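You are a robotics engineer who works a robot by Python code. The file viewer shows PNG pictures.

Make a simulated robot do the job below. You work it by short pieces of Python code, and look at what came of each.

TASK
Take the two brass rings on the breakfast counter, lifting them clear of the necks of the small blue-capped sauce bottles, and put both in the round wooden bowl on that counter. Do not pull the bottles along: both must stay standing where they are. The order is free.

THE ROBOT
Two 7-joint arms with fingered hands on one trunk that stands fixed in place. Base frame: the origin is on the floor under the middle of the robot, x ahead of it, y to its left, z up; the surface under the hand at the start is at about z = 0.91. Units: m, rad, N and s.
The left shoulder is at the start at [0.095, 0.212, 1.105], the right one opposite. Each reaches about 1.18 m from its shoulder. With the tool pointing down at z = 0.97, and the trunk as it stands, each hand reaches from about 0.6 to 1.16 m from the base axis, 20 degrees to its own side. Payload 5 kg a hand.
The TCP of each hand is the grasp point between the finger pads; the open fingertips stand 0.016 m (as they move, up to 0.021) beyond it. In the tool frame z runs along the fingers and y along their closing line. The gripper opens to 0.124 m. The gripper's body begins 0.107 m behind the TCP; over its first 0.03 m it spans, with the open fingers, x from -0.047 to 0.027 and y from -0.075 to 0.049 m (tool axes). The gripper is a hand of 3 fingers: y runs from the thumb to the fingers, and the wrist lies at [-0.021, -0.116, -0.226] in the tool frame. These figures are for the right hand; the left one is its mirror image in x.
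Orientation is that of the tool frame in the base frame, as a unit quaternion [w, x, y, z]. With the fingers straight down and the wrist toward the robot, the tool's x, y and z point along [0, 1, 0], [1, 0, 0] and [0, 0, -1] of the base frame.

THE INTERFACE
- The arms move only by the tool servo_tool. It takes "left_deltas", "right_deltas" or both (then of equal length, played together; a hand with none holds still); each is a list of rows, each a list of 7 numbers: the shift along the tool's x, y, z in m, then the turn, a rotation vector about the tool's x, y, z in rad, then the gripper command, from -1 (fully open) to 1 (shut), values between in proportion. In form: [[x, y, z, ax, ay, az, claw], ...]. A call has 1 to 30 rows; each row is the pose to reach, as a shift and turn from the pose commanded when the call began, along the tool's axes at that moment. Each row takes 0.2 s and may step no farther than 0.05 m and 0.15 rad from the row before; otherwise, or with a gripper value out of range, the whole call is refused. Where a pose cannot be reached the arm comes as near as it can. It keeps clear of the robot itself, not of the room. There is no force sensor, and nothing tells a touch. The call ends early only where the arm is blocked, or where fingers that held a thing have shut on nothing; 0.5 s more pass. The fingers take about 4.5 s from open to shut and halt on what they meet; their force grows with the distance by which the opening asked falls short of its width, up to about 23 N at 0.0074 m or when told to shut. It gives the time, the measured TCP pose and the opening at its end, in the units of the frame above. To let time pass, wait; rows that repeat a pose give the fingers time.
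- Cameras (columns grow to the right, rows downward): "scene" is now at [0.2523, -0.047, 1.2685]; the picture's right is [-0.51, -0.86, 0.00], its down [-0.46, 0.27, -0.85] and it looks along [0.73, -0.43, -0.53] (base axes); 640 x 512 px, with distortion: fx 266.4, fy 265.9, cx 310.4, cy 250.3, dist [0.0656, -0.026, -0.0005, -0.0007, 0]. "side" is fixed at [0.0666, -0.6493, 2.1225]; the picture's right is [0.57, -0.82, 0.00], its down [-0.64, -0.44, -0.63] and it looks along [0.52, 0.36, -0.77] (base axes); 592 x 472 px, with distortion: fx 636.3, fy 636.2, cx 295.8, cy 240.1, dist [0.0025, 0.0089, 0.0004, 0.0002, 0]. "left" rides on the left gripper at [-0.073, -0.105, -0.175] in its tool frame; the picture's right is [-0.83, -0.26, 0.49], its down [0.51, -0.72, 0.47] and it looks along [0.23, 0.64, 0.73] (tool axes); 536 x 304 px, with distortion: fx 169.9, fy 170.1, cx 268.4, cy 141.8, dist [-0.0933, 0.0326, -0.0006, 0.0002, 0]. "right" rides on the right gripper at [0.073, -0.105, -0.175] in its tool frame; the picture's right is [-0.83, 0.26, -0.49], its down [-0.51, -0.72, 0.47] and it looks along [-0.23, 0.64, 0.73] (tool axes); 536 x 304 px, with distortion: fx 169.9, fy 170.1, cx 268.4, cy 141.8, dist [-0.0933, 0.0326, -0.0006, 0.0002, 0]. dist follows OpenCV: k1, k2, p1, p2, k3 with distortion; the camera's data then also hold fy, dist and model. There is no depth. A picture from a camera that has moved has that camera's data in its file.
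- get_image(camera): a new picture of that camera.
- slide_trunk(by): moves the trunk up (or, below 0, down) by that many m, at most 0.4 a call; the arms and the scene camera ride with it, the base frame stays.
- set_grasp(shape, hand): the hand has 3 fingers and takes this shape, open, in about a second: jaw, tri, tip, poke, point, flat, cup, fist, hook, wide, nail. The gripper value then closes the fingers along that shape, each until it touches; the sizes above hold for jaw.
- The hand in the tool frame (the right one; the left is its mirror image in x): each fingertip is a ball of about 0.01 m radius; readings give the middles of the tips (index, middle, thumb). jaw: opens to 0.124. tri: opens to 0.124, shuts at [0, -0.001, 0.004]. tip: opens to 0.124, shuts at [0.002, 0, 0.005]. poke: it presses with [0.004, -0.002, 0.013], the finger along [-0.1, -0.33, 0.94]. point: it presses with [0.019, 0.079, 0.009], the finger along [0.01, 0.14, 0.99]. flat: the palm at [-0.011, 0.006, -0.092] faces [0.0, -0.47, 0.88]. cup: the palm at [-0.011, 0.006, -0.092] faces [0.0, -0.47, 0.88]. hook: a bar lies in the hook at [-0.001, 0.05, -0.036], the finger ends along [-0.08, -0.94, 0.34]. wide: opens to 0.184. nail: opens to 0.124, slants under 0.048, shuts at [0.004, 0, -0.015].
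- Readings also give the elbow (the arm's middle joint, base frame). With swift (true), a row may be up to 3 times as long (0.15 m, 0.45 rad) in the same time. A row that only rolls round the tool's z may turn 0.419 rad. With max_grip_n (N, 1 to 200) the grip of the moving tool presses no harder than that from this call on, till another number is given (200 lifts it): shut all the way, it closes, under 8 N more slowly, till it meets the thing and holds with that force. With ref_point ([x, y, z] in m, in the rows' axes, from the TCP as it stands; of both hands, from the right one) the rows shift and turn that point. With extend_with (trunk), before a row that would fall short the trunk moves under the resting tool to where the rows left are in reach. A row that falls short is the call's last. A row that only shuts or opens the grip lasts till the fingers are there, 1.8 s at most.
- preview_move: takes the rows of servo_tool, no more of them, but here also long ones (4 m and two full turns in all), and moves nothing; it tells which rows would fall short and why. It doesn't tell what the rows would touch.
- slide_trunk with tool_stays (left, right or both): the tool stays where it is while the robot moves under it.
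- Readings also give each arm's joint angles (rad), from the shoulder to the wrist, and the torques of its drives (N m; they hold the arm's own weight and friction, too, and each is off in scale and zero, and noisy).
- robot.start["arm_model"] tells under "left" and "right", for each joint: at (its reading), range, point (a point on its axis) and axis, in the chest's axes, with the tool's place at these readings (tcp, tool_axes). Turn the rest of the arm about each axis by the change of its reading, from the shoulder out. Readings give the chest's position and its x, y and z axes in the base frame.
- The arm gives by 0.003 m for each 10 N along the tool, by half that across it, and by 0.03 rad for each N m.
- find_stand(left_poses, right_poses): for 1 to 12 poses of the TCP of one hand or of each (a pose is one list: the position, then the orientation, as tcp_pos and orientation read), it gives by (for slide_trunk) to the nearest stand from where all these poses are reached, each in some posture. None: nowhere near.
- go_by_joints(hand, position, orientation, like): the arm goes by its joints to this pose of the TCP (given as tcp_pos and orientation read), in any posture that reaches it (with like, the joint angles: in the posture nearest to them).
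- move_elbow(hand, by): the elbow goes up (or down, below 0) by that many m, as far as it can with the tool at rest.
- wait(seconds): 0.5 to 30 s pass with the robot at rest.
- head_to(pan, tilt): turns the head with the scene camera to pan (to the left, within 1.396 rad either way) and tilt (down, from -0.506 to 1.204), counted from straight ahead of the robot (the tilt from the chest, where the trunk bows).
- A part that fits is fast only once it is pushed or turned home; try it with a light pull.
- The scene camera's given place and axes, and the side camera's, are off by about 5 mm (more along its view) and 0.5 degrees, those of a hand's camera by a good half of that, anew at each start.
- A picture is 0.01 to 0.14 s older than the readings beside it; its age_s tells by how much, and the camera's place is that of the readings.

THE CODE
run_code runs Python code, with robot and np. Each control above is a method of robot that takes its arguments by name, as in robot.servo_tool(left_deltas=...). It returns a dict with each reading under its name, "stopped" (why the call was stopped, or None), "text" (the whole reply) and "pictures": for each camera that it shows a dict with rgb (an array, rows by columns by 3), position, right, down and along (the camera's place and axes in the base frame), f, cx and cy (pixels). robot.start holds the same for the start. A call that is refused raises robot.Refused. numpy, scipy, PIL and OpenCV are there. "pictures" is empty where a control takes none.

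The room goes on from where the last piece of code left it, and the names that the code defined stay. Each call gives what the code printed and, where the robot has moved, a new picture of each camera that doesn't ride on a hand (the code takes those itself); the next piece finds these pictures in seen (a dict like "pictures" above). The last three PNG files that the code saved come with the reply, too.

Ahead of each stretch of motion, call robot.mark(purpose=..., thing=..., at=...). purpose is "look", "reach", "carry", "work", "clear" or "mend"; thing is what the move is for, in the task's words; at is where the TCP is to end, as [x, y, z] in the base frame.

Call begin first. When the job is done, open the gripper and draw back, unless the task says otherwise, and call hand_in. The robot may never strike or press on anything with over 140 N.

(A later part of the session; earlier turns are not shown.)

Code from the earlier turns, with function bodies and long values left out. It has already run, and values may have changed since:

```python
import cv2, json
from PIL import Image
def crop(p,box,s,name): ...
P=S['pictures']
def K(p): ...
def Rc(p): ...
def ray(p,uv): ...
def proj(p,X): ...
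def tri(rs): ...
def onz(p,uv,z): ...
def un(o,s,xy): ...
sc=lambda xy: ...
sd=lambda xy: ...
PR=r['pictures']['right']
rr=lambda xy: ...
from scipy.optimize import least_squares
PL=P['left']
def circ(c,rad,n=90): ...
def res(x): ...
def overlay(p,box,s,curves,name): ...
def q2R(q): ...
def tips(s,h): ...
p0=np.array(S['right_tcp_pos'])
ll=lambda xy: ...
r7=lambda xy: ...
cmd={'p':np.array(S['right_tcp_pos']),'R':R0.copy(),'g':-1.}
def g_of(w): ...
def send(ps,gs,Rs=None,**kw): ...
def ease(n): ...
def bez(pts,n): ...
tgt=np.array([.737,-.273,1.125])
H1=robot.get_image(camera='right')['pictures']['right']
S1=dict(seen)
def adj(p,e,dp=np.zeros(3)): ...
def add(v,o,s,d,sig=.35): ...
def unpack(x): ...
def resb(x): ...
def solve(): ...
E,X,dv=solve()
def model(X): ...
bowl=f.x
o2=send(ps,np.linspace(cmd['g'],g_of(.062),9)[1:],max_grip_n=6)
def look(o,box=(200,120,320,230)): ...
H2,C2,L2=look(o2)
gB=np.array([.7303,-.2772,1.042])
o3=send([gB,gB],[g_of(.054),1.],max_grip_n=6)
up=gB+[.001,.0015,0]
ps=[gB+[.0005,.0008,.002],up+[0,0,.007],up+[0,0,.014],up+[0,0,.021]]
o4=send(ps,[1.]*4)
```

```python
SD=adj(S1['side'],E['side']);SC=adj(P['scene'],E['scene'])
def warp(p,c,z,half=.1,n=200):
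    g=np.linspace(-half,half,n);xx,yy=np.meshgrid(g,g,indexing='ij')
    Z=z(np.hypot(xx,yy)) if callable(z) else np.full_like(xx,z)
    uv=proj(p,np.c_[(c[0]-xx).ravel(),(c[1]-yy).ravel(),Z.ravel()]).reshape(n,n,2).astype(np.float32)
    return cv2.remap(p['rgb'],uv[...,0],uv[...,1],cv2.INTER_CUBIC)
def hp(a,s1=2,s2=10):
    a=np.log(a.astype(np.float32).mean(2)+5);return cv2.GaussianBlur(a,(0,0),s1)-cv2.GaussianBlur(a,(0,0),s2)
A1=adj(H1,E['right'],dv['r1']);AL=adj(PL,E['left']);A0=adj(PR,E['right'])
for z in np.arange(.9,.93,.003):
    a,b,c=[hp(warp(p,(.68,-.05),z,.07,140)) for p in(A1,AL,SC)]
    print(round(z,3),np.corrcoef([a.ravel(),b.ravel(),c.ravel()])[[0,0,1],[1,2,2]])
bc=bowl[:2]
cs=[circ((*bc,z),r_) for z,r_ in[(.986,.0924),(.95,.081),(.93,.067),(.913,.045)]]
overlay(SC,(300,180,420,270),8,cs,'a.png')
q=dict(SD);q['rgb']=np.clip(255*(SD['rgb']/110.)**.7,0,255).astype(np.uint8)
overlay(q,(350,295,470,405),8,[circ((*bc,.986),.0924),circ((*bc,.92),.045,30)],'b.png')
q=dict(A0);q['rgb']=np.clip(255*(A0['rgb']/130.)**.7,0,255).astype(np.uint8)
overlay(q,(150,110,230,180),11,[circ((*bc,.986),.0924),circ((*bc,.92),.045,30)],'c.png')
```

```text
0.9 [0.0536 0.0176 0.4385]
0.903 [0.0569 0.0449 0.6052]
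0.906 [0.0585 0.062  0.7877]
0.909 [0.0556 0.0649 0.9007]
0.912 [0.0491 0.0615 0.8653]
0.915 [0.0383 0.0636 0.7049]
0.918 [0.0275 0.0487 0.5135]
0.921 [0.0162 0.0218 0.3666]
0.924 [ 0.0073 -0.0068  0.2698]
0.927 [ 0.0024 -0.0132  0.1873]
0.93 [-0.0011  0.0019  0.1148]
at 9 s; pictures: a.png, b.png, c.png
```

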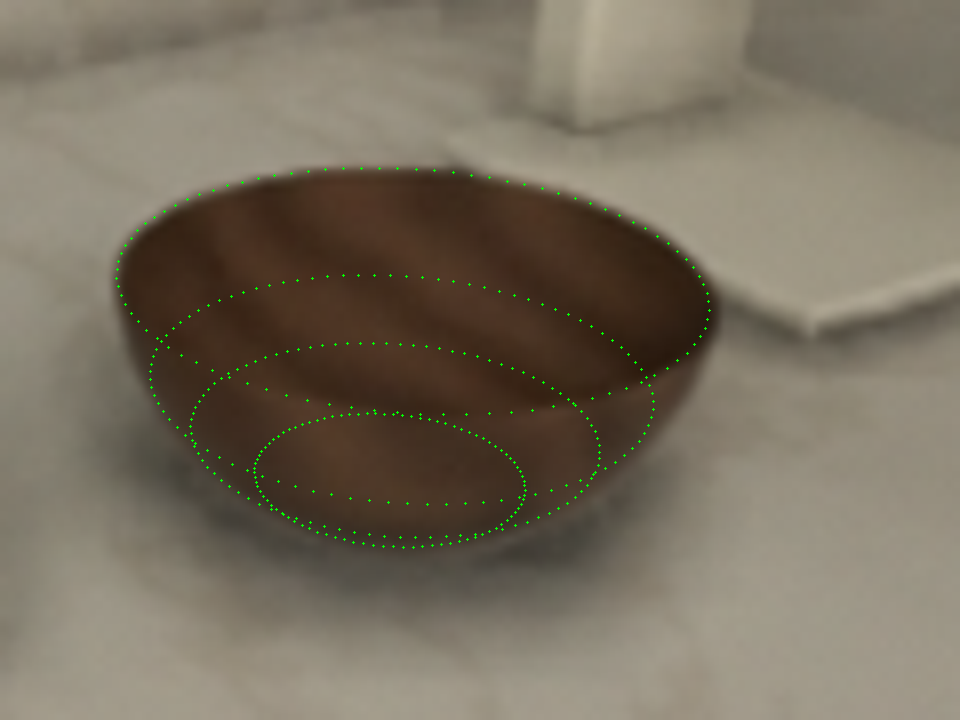

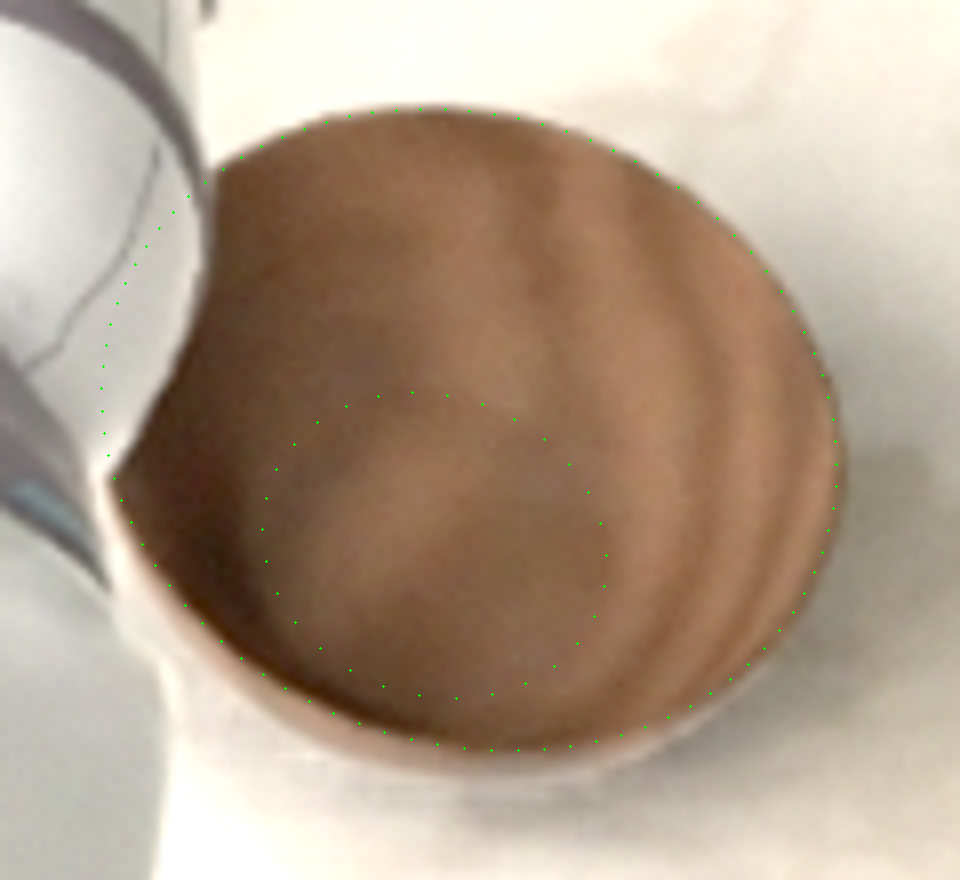

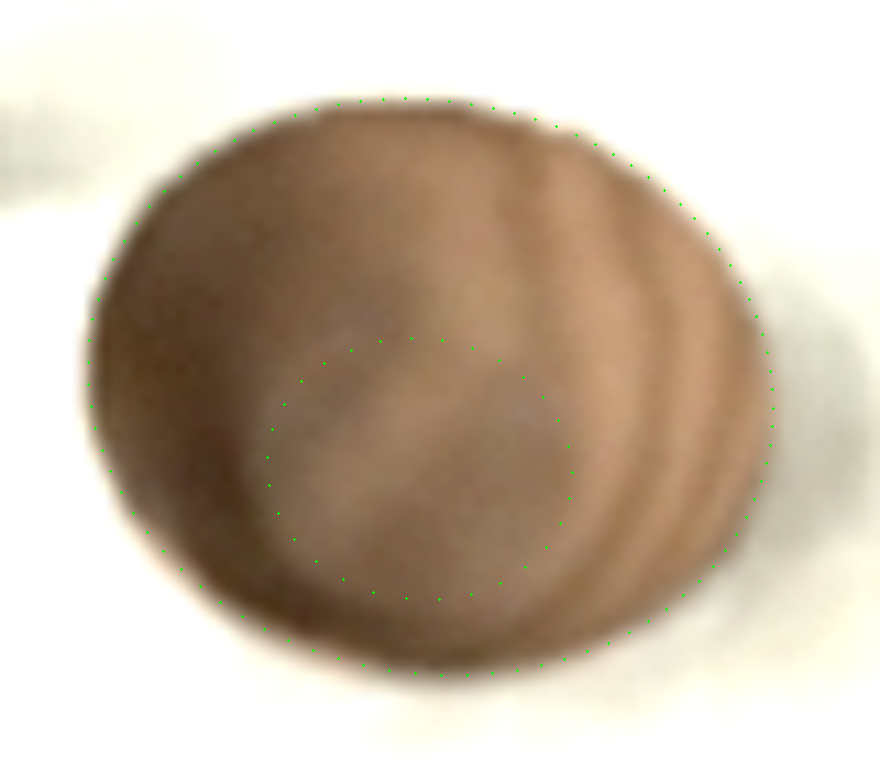

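```python
def carry_path(start,top,end,n,apex=.02):
    z=np.arange(start[2]+.008,top+1e-6,.011)
    ps=[np.r_[start[:2],zz] for zz in z]
    a=ps[-1]
    pts=[a,a+[0,0,.05+apex],np.r_[end[:2],a[2]+.05],np.r_[end[:2],1.06],end]
    def ev(t):
        q=[np.array(p) for p in pts]
        while len(q)>1: q=[u*(1-t)+v*t for u,v in zip(q,q[1:])]
        return q[0]
    D=np.array([ev(t) for t in np.linspace(0,1,400)])
    s=np.r_[0,np.cumsum(np.linalg.norm(np.diff(D,axis=0),axis=1))]
    t=(np.arange(n)+.5)/n; v=np.sin(np.pi*t)+.45*(1-t)+.03; u=np.cumsum(v)/v.sum()
    return np.array(ps+[[np.interp(k*s[-1],s,D[:,j]) for j in range(3)] for k in u])
d1=np.array([.731,-.482,.940])
ps=carry_path(cmd['p'],1.127,d1,16)
print(ps,np.linalg.norm(np.diff(ps,axis=0),axis=1).max())
robot.mark(purpose='carry',thing='first brass ring into the round wooden bowl',at=d1.tolist())
o5=send(ps,[1.]*len(ps))
H5,C5,L5=look(o5)
Image.fromarray(H5['rgb']).resize((1072,608),Image.BICUBIC).save('c.png')
```

```text
[[ 0.7313 -0.2757  1.071 ]
 [ 0.7313 -0.2757  1.082 ]
 [ 0.7313 -0.2757  1.093 ]
 [ 0.7313 -0.2757  1.104 ]
 [ 0.7313 -0.2757  1.115 ]
 [ 0.7313 -0.2757  1.126 ]
 [ 0.7313 -0.2795  1.1403]
 [ 0.7313 -0.2934  1.1534]
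 [ 0.7312 -0.3155  1.1608]
 [ 0.7312 -0.3423  1.162 ]
 [ 0.7312 -0.3717  1.1567]
 [ 0.7311 -0.4013  1.1445]
 [ 0.7311 -0.4283  1.1253]
 [ 0.731  -0.4502  1.0999]
 [ 0.731  -0.4654  1.071 ]
 [ 0.731  -0.4745  1.0413]
 [ 0.731  -0.4792  1.0134]
 [ 0.731  -0.4812  0.9888]
 [ 0.731  -0.4818  0.9686]
 [ 0.731  -0.482   0.9534]
 [ 0.731  -0.482   0.9438]
 [ 0.731  -0.482   0.94  ]] 0.03347542370229493
stopped None t 13.9
  right_tcp_pos [0.7327, -0.4822, 0.9405]
  right_orientation [0.0, 0.707, 0.707, 0.0]
  right_width 0.0334
  right_fingertips [[0.0094, 0.0219, 0.0049], [-0.0158, 0.0234, 0.0047], [-0.0003, -0.0314, 0.0027]]
  right_joint angles [0.159, 1.948, 0.342, 1.885, 1.487, -0.771, 0.62]
  right_elbow [0.2108, -0.654, 1.2561]
  chest position [0.0799, -0.0005, 1.117]
at 14 s; pictures: scene, side, a.png, b.png, c.png
```

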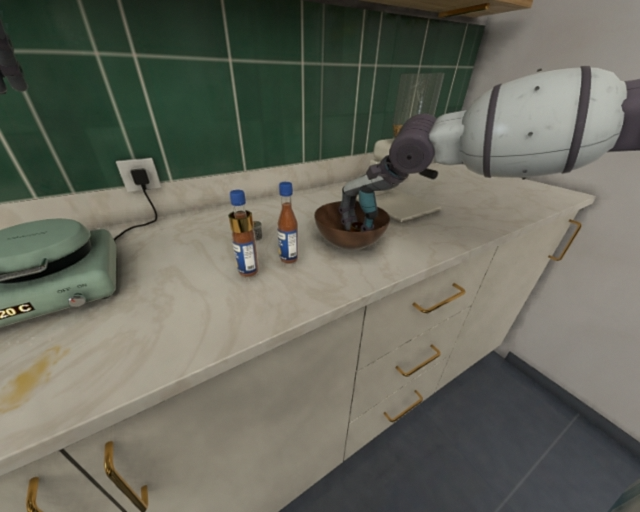

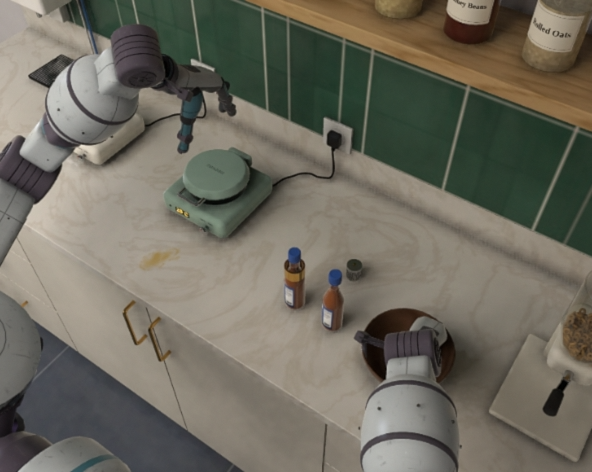

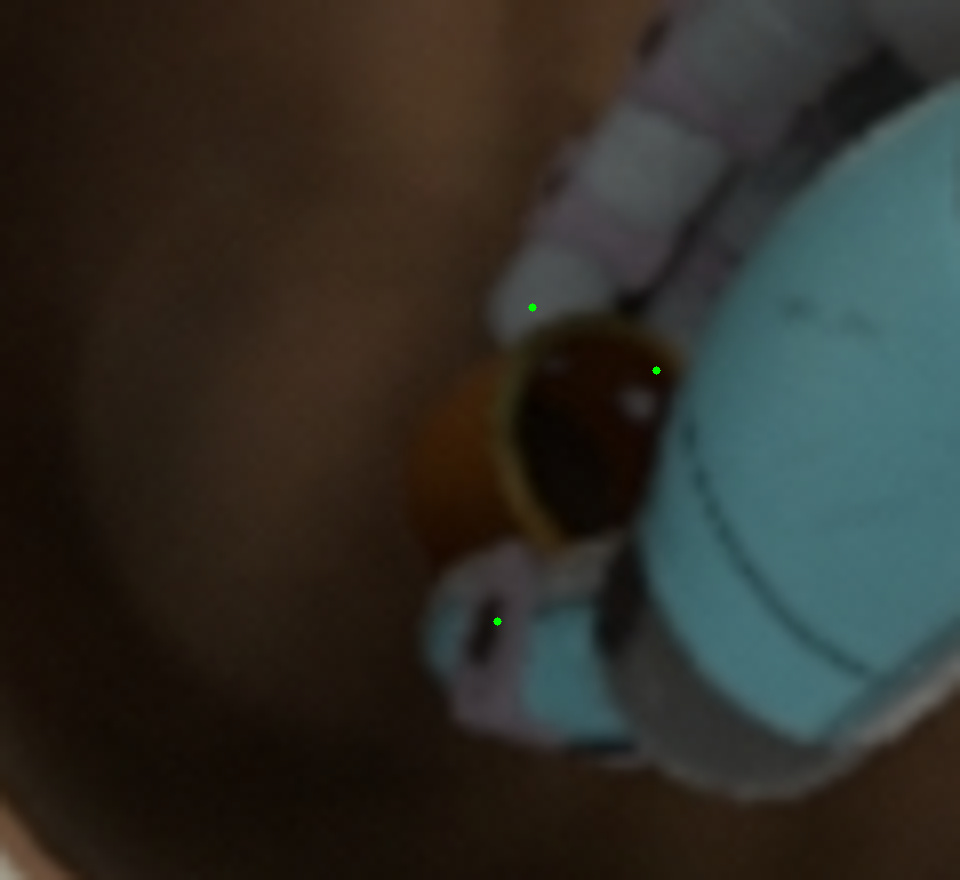

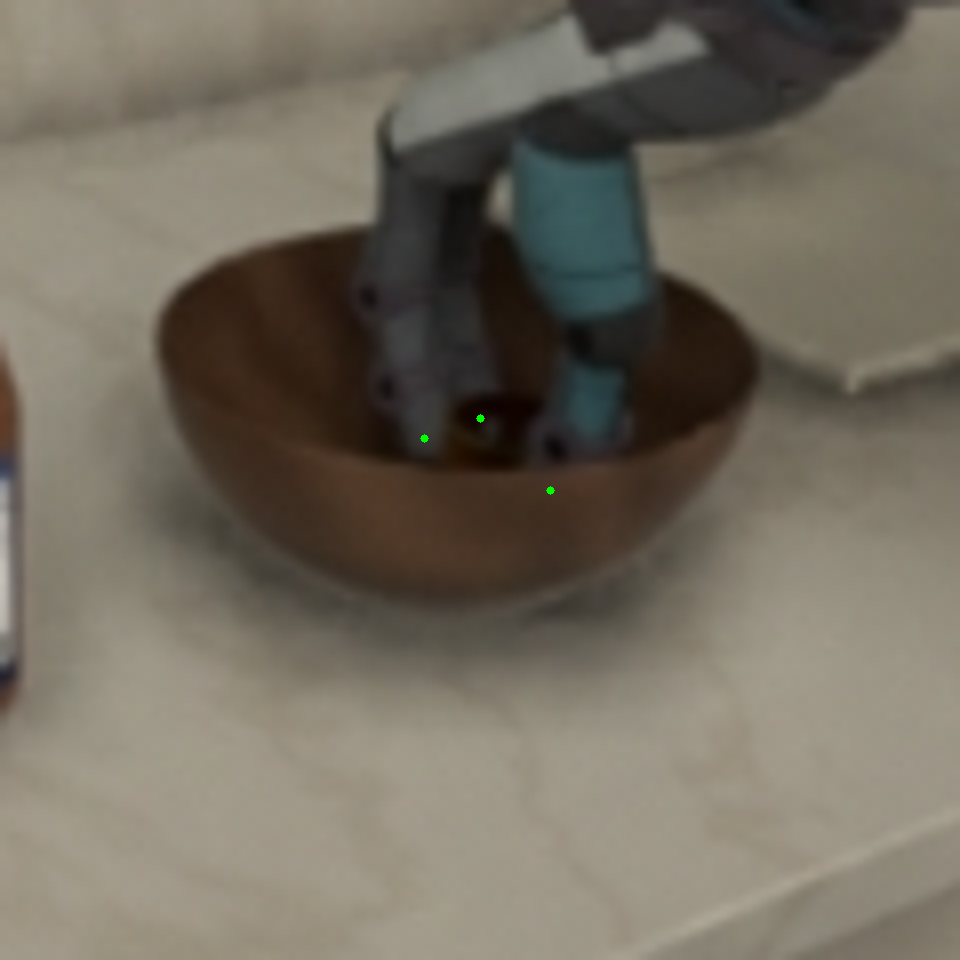

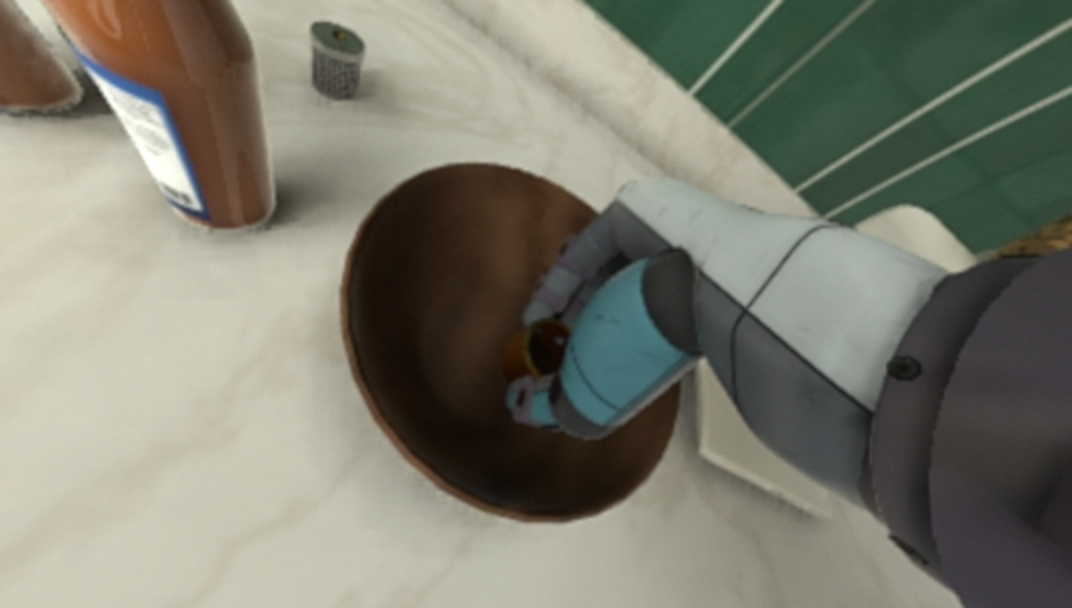

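```python
e1=d1-[0,0,.004]
robot.mark(purpose='carry',thing='first brass ring onto the floor of the bowl',at=e1.tolist())
o6=send([e1,e1],[1.,g_of(.054)])
H6=robot.get_image(camera='right')['pictures']['right']
crop(H6,(200,120,320,230),8,'d.png')
gA=np.array([.7300,-.1763,1.0415])
if o6['right_width']>.047 and not o6['stopped']:
    hov=gA+[0,0,.085]
    W=np.array([e1,e1+[0,0,.03],e1+[0,.002,.07],(.731,-.462,1.075),(.731,-.40,1.135),(.7305,-.30,1.158),(.73,-.21,1.153),hov])
    s=np.r_[0,np.cumsum(np.linalg.norm(np.diff(W,axis=0),axis=1))]
    from scipy.interpolate import PchipInterpolator
    ps=PchipInterpolator(s,W)(ease(18)*s[-1])
    gs=[g_of(w) for w in np.interp(np.arange(18),[0,4,12,17],[.054,.054,.064,.064])]
    robot.mark(purpose='reach',thing='brass ring on the second sauce bottle',at=gA.tolist())
    o7=send(ps,gs)
    H7,C7,L7=look(o7)
    overlay(adj(H7,E['right']),(195,150,315,260),8,model(X)+[tips(o7,'right')],'a.png')
    overlay(adj(L7,E['left']),(400,90,536,210),7,model(X)+[tips(o7,'right')],'c.png')
    print(H7['position']-cmd['p'])
```

```text
stopped None t 15.8
  right_tcp_pos [0.7301, -0.4827, 0.9381]
  right_orientation [0.002, 0.708, 0.706, 0.001]
  right_width 0.0562
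  right_fingertips [[0.0088, 0.0355, 0.0049], [-0.0142, 0.0421, 0.0043], [0.0001, -0.0372, 0.0038]]
  right_joint angles [0.155, 1.946, 0.34, 1.887, 1.477, -0.766, 0.628]
  right_elbow [0.2056, -0.6519, 1.2566]
  chest position [0.0795, -0.0002, 1.117]
stopped None t 19.9
  right_tcp_pos [0.7298, -0.1769, 1.1264]
  right_orientation [0.0, 0.708, 0.706, -0.001]
  right_width 0.0625
  right_fingertips [[0.009, 0.041, 0.0051], [-0.0155, 0.0417, 0.0052], [0.0, -0.0421, 0.0023]]
  right_joint angles [0.07, 2.405, 0.812, 1.953, 1.669, -1.016, 1.082]
  right_elbow [0.3105, -0.5154, 1.4081]
  chest position [0.08, -0.0005, 1.1167]
[-0.1037  0.0737  0.1758]
at 20 s; pictures: scene, side, b.png, a.png, c.png
```

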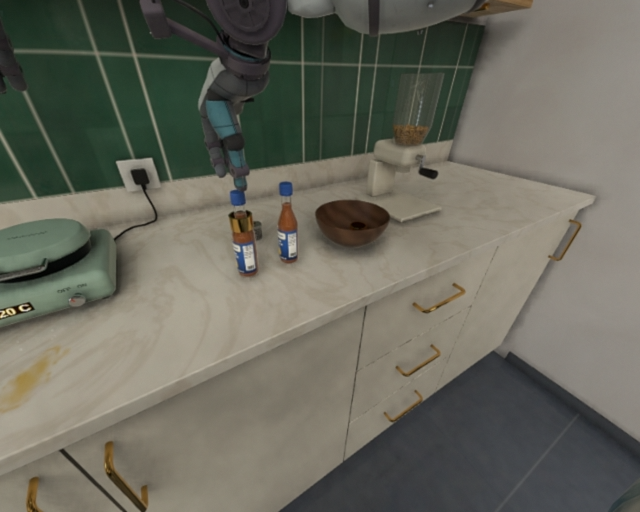

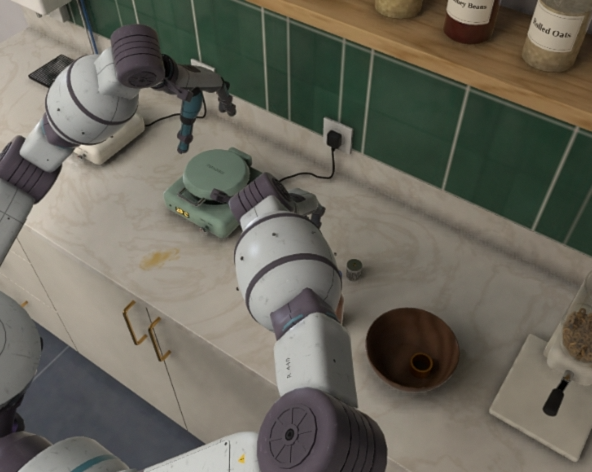

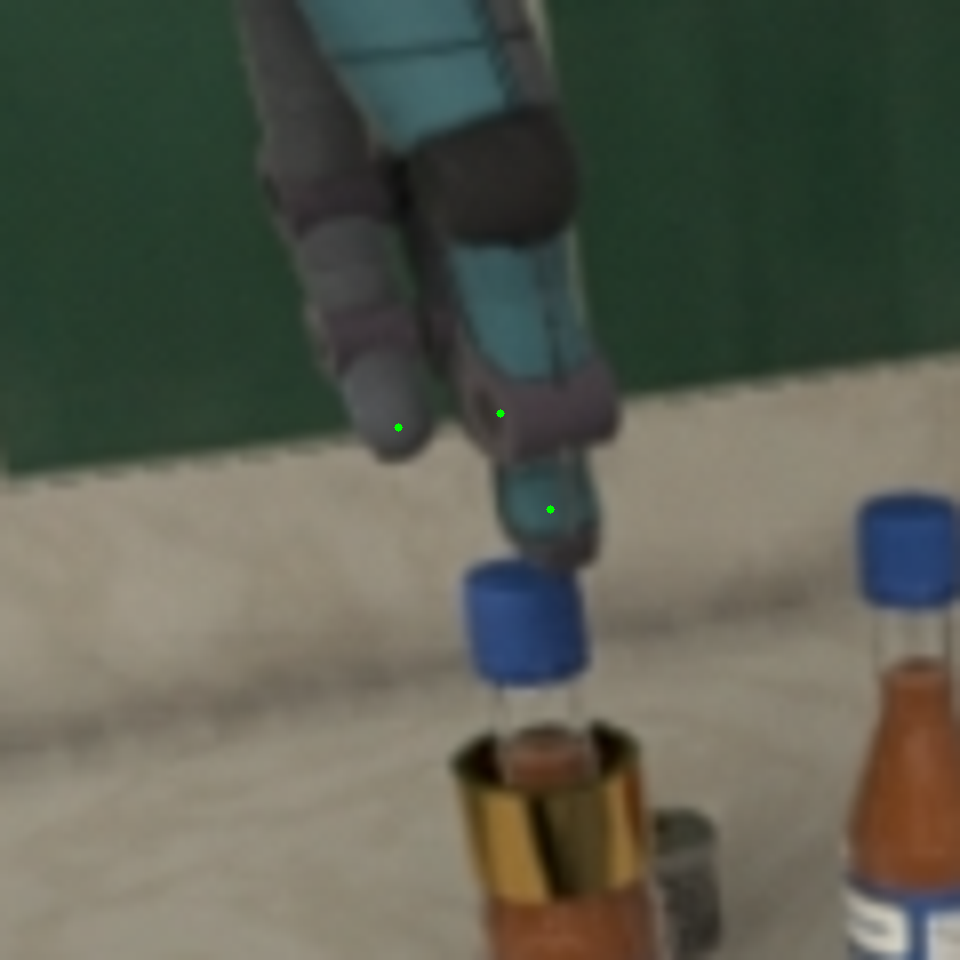

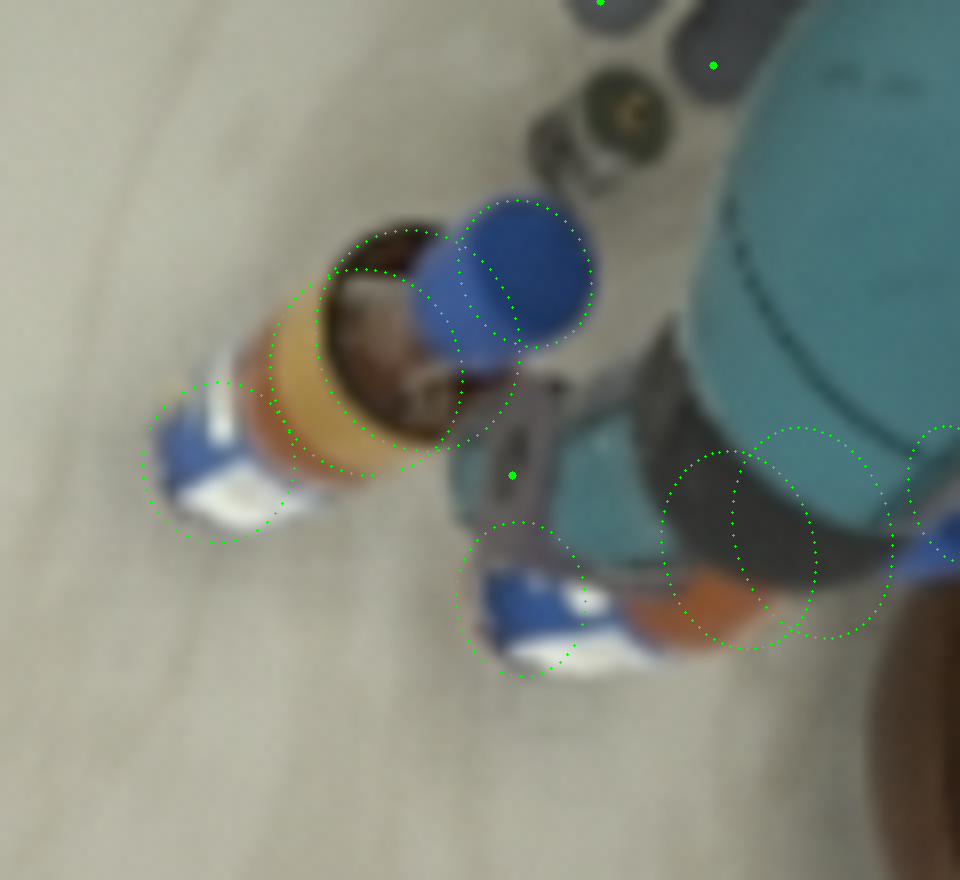

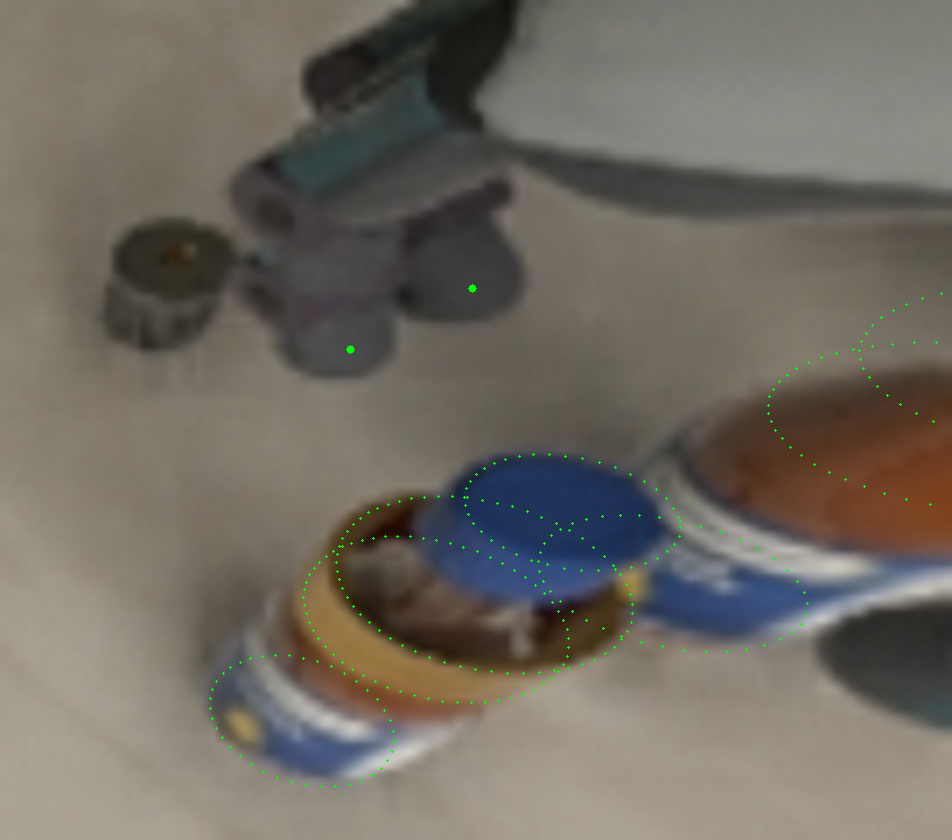

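```python
S7=dict(seen)
gA=np.array([.7308,-.1765,1.0415])
robot.mark(purpose='reach',thing='brass ring on the second sauce bottle',at=gA.tolist())
ps=list(bez([cmd['p'],gA+[0,0,.05],gA],7))
o8=send(ps+[gA],[g_of(w) for w in(.064,.064,.064,.064,.064,.060,.056)]+[1.],max_grip_n=6)
H8,C8,L8=look(o8)
q=adj(S7['side'],E['side']);q['rgb']=np.clip(255*(q['rgb']/130.)**.7,0,255).astype(np.uint8)
overlay(q,(355,295,475,405),6,[circ((*bc,.986),.0924)],'d.png')
q=adj(S7['scene'],E['scene']);q['rgb']=np.clip(255*(q['rgb']/130.)**.7,0,255).astype(np.uint8)
overlay(q,(305,190,400,256),10,[circ((*bc,.986),.0924)],'e.png')
Image.fromarray(np.hstack([np.array(Image.open('d.png')),np.array(Image.open('e.png'))])).save('c.png')
for n in 'ab': Image.open(n+'.png').copy().save(n+'.png')
```

```text
stopped None t 23.5
  right_tcp_pos [0.7316, -0.176, 1.0418]
  right_orientation [0.0, 0.708, 0.706, -0.001]
  right_width 0.0347
  right_fingertips [[0.0093, 0.0215, 0.0048], [-0.0154, 0.0247, 0.0054], [-0.0004, -0.0313, 0.0035]]
  right_joint angles [-0.052, 2.37, 0.808, 2.035, 1.475, -0.972, 1.222]
  right_elbow [0.3375, -0.5243, 1.3758]
  chest position [0.0792, 0.0002, 1.1176]
at 23 s; pictures: scene, side, c.png, a.png, b.png
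```

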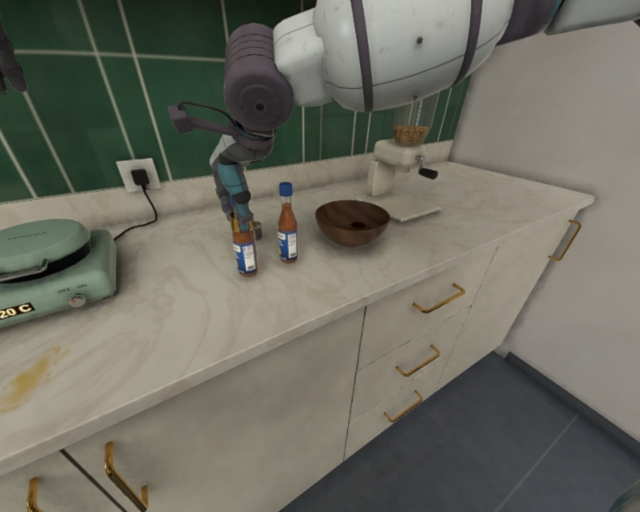

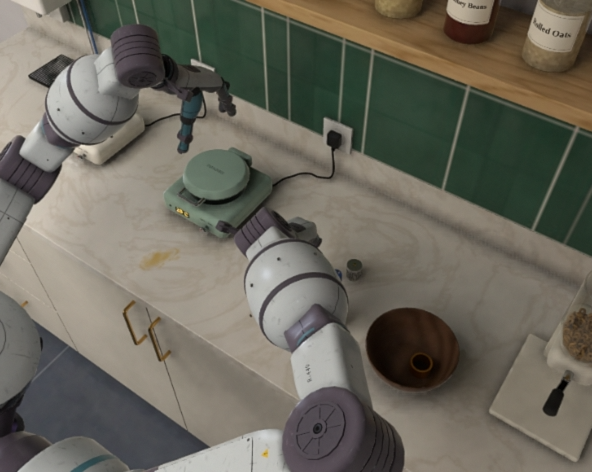

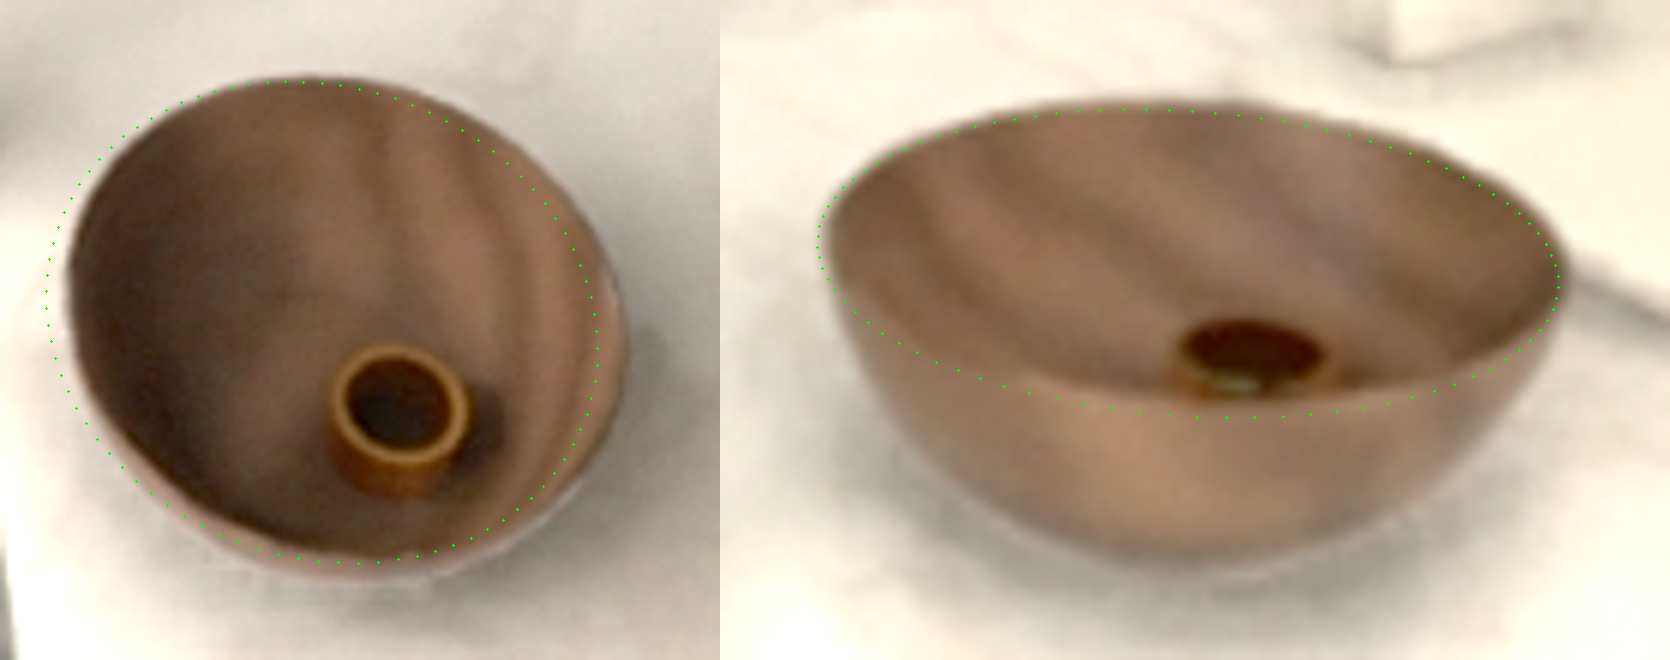

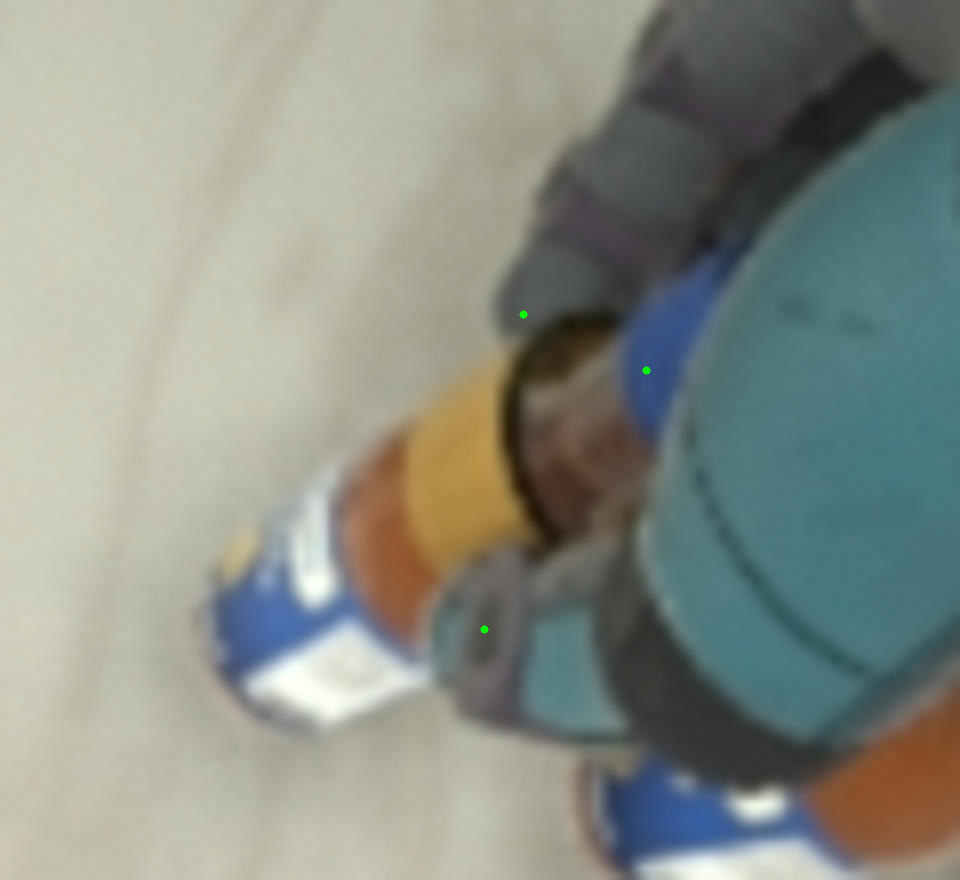

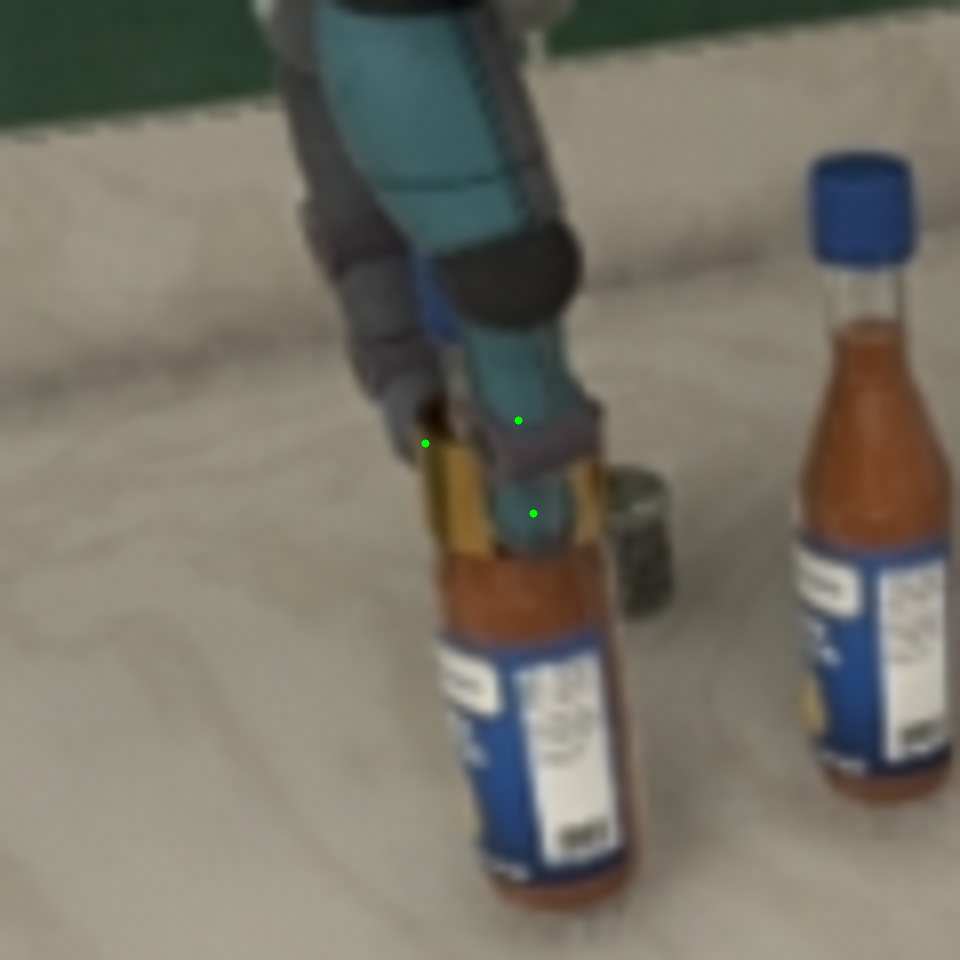

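```python
sd7=adj(S7['side'],E['side']);sc7=adj(S7['scene'],E['scene'])
r1=tri([ray(sd7,un((355,295),6,(400,404))),ray(sc7,un((305,190),10,(1251-720,357)))]);print('ring1 top',r1)
pts=np.array([onz(sd7,un((355,295),6,q),.986) for q in[(66,290),(105,170),(200,95),(310,73),(430,98),(545,180),(628,330),(360,558),(200,510),(100,410)]])
f=least_squares(lambda x:np.linalg.norm(pts[:,:2]-x[:2],axis=1)-x[2],[.73,-.46,.09]);print('bowl now',f.x,f.fun)
upA=gA+[.0007,.001,0]
robot.mark(purpose='carry',thing='second brass ring, up clear of the bottle neck',at=(upA+[0,0,.09]).tolist())
o9=send([gA+[.0004,.0005,.002],upA+[0,0,.007],upA+[0,0,.014],upA+[0,0,.0215]],[1.]*4)
H9,C9,L9=look(o9)
```

```text
ring1 top (array([ 0.7396, -0.4935,  0.9433]), [0.0009, 0.0009])
bowl now [ 0.7379 -0.4654  0.0933] [-0.0002 -0.0001  0.0006  0.0008 -0.0004 -0.0024  0.0022 -0.0006  0.0001
  0.    ]
stopped None t 24.7
  right_tcp_pos [0.7332, -0.1758, 1.0618]
  right_orientation [0.0, 0.708, 0.706, -0.001]
  right_width 0.0338
  right_fingertips [[0.0081, 0.0206, 0.0041], [-0.0154, 0.0247, 0.0054], [-0.0003, -0.0294, 0.003]]
  right_joint angles [-0.031, 2.374, 0.822, 2.016, 1.52, -0.988, 1.187]
  right_elbow [0.3341, -0.5266, 1.3813]
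  chest position [0.0789, 0.0003, 1.1176]
at 25 s; pictures: scene, side, a.png, b.png, c.png
```

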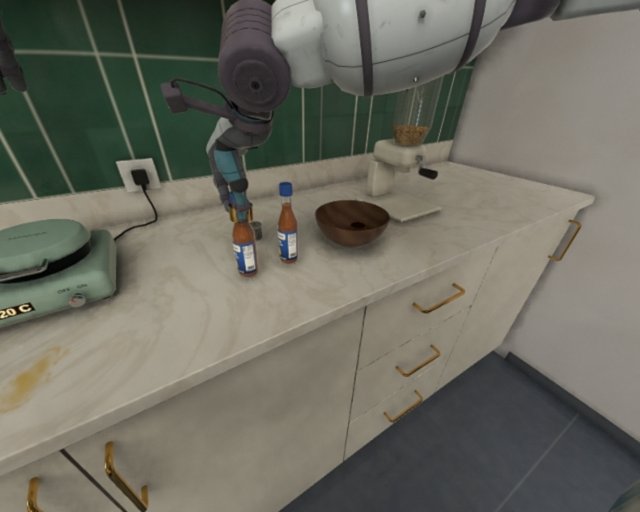

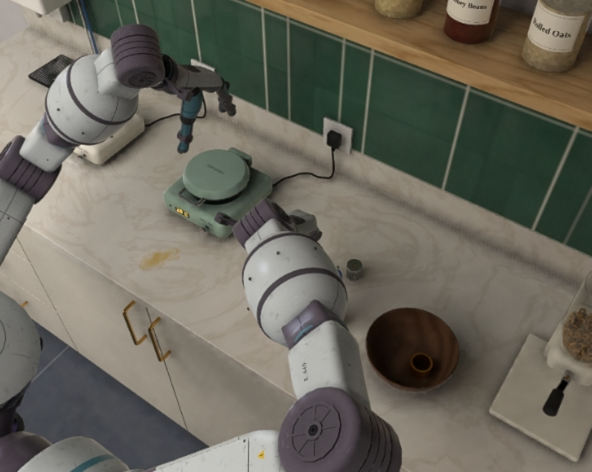

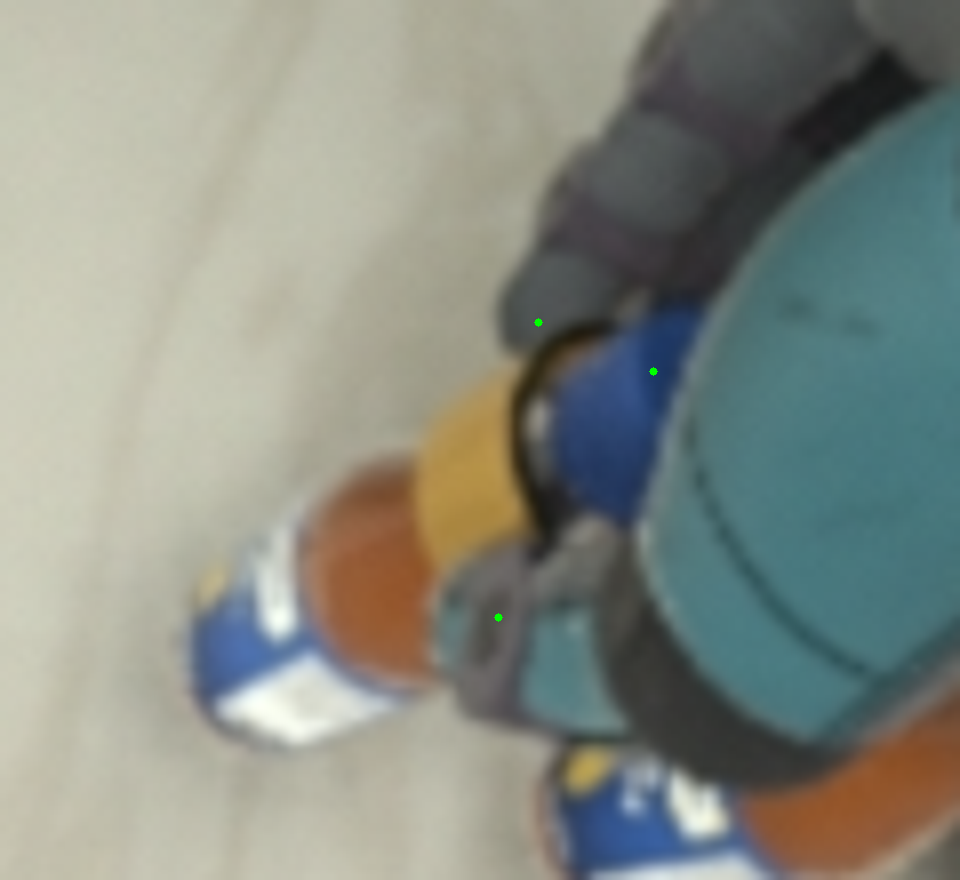

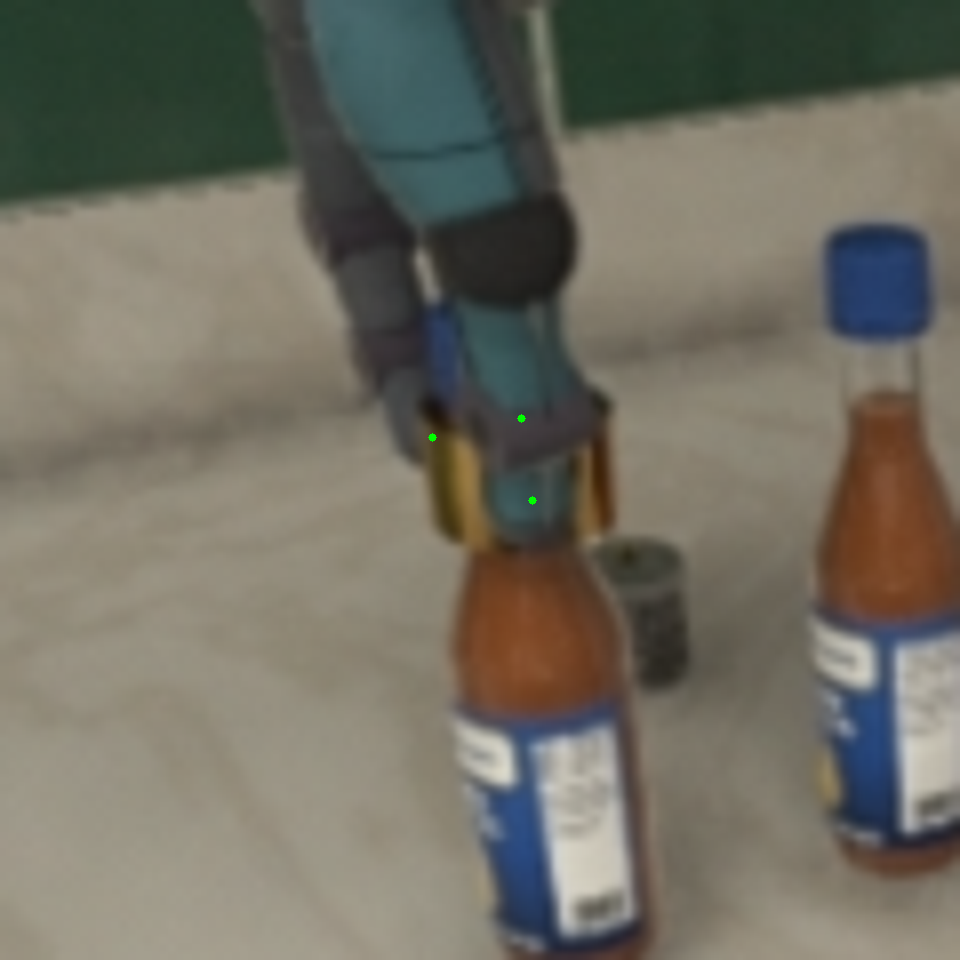

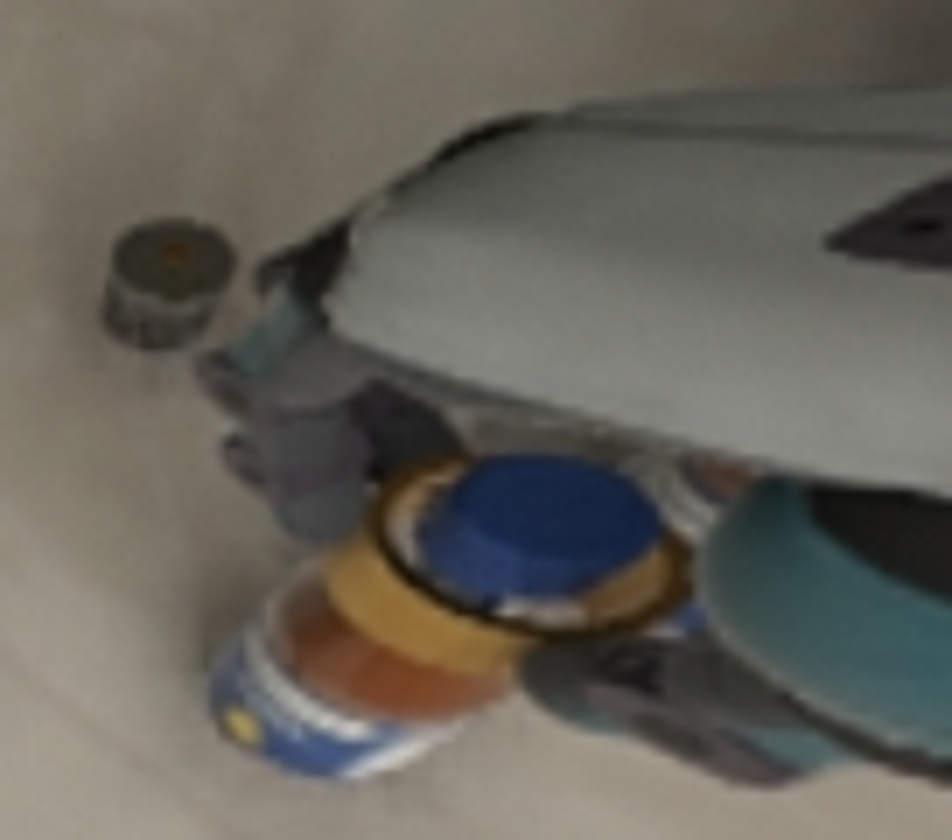

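```python
d2=np.array([.736,-.439,.9385])
ps=carry_path(cmd['p']+[.0003,.0012,0],1.127,d2,17,apex=.03)
print(ps[5:14],np.linalg.norm(np.diff(ps,axis=0),axis=1).max())
near=np.abs(ps[:,1]+.28)<.055
assert ps[near,2].min()>1.14
robot.mark(purpose='carry',thing='second brass ring into the round wooden bowl',at=d2.tolist())
o10=send(ps,[1.]*len(ps))
H10,C10,L10=look(o10)
im=np.clip(255*(H10['rgb']/200.)**.6,0,255).astype(np.uint8)
Image.fromarray(im).crop((160,70,360,280)).resize((1000,1050),Image.BICUBIC).save('c.png')
```

```text
[[ 0.7318 -0.1743  1.126 ]
 [ 0.7319 -0.1785  1.1412]
 [ 0.7321 -0.1933  1.1549]
 [ 0.7325 -0.2163  1.1633]
 [ 0.7329 -0.2443  1.1665]
 [ 0.7334 -0.2756  1.1646]
 [ 0.7339 -0.3086  1.1574]
 [ 0.7345 -0.3416  1.1446]
 [ 0.7349 -0.3723  1.1257]] 0.03604737022714123
stopped None t 29.7
  right_tcp_pos [0.7357, -0.4376, 0.9396]
  right_orientation [0.0, 0.708, 0.706, -0.001]
  right_width 0.0328
  right_fingertips [[0.0081, 0.0206, 0.0041], [-0.0164, 0.024, 0.0047], [-0.0003, -0.0294, 0.003]]
  right_joint angles [-0.065, 1.902, 0.639, 1.93, 1.374, -0.892, 0.723]
  right_elbow [0.2263, -0.6574, 1.2238]
  chest position [0.0798, -0.0002, 1.1162]
at 30 s; pictures: scene, side, a.png, b.png, c.png
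```

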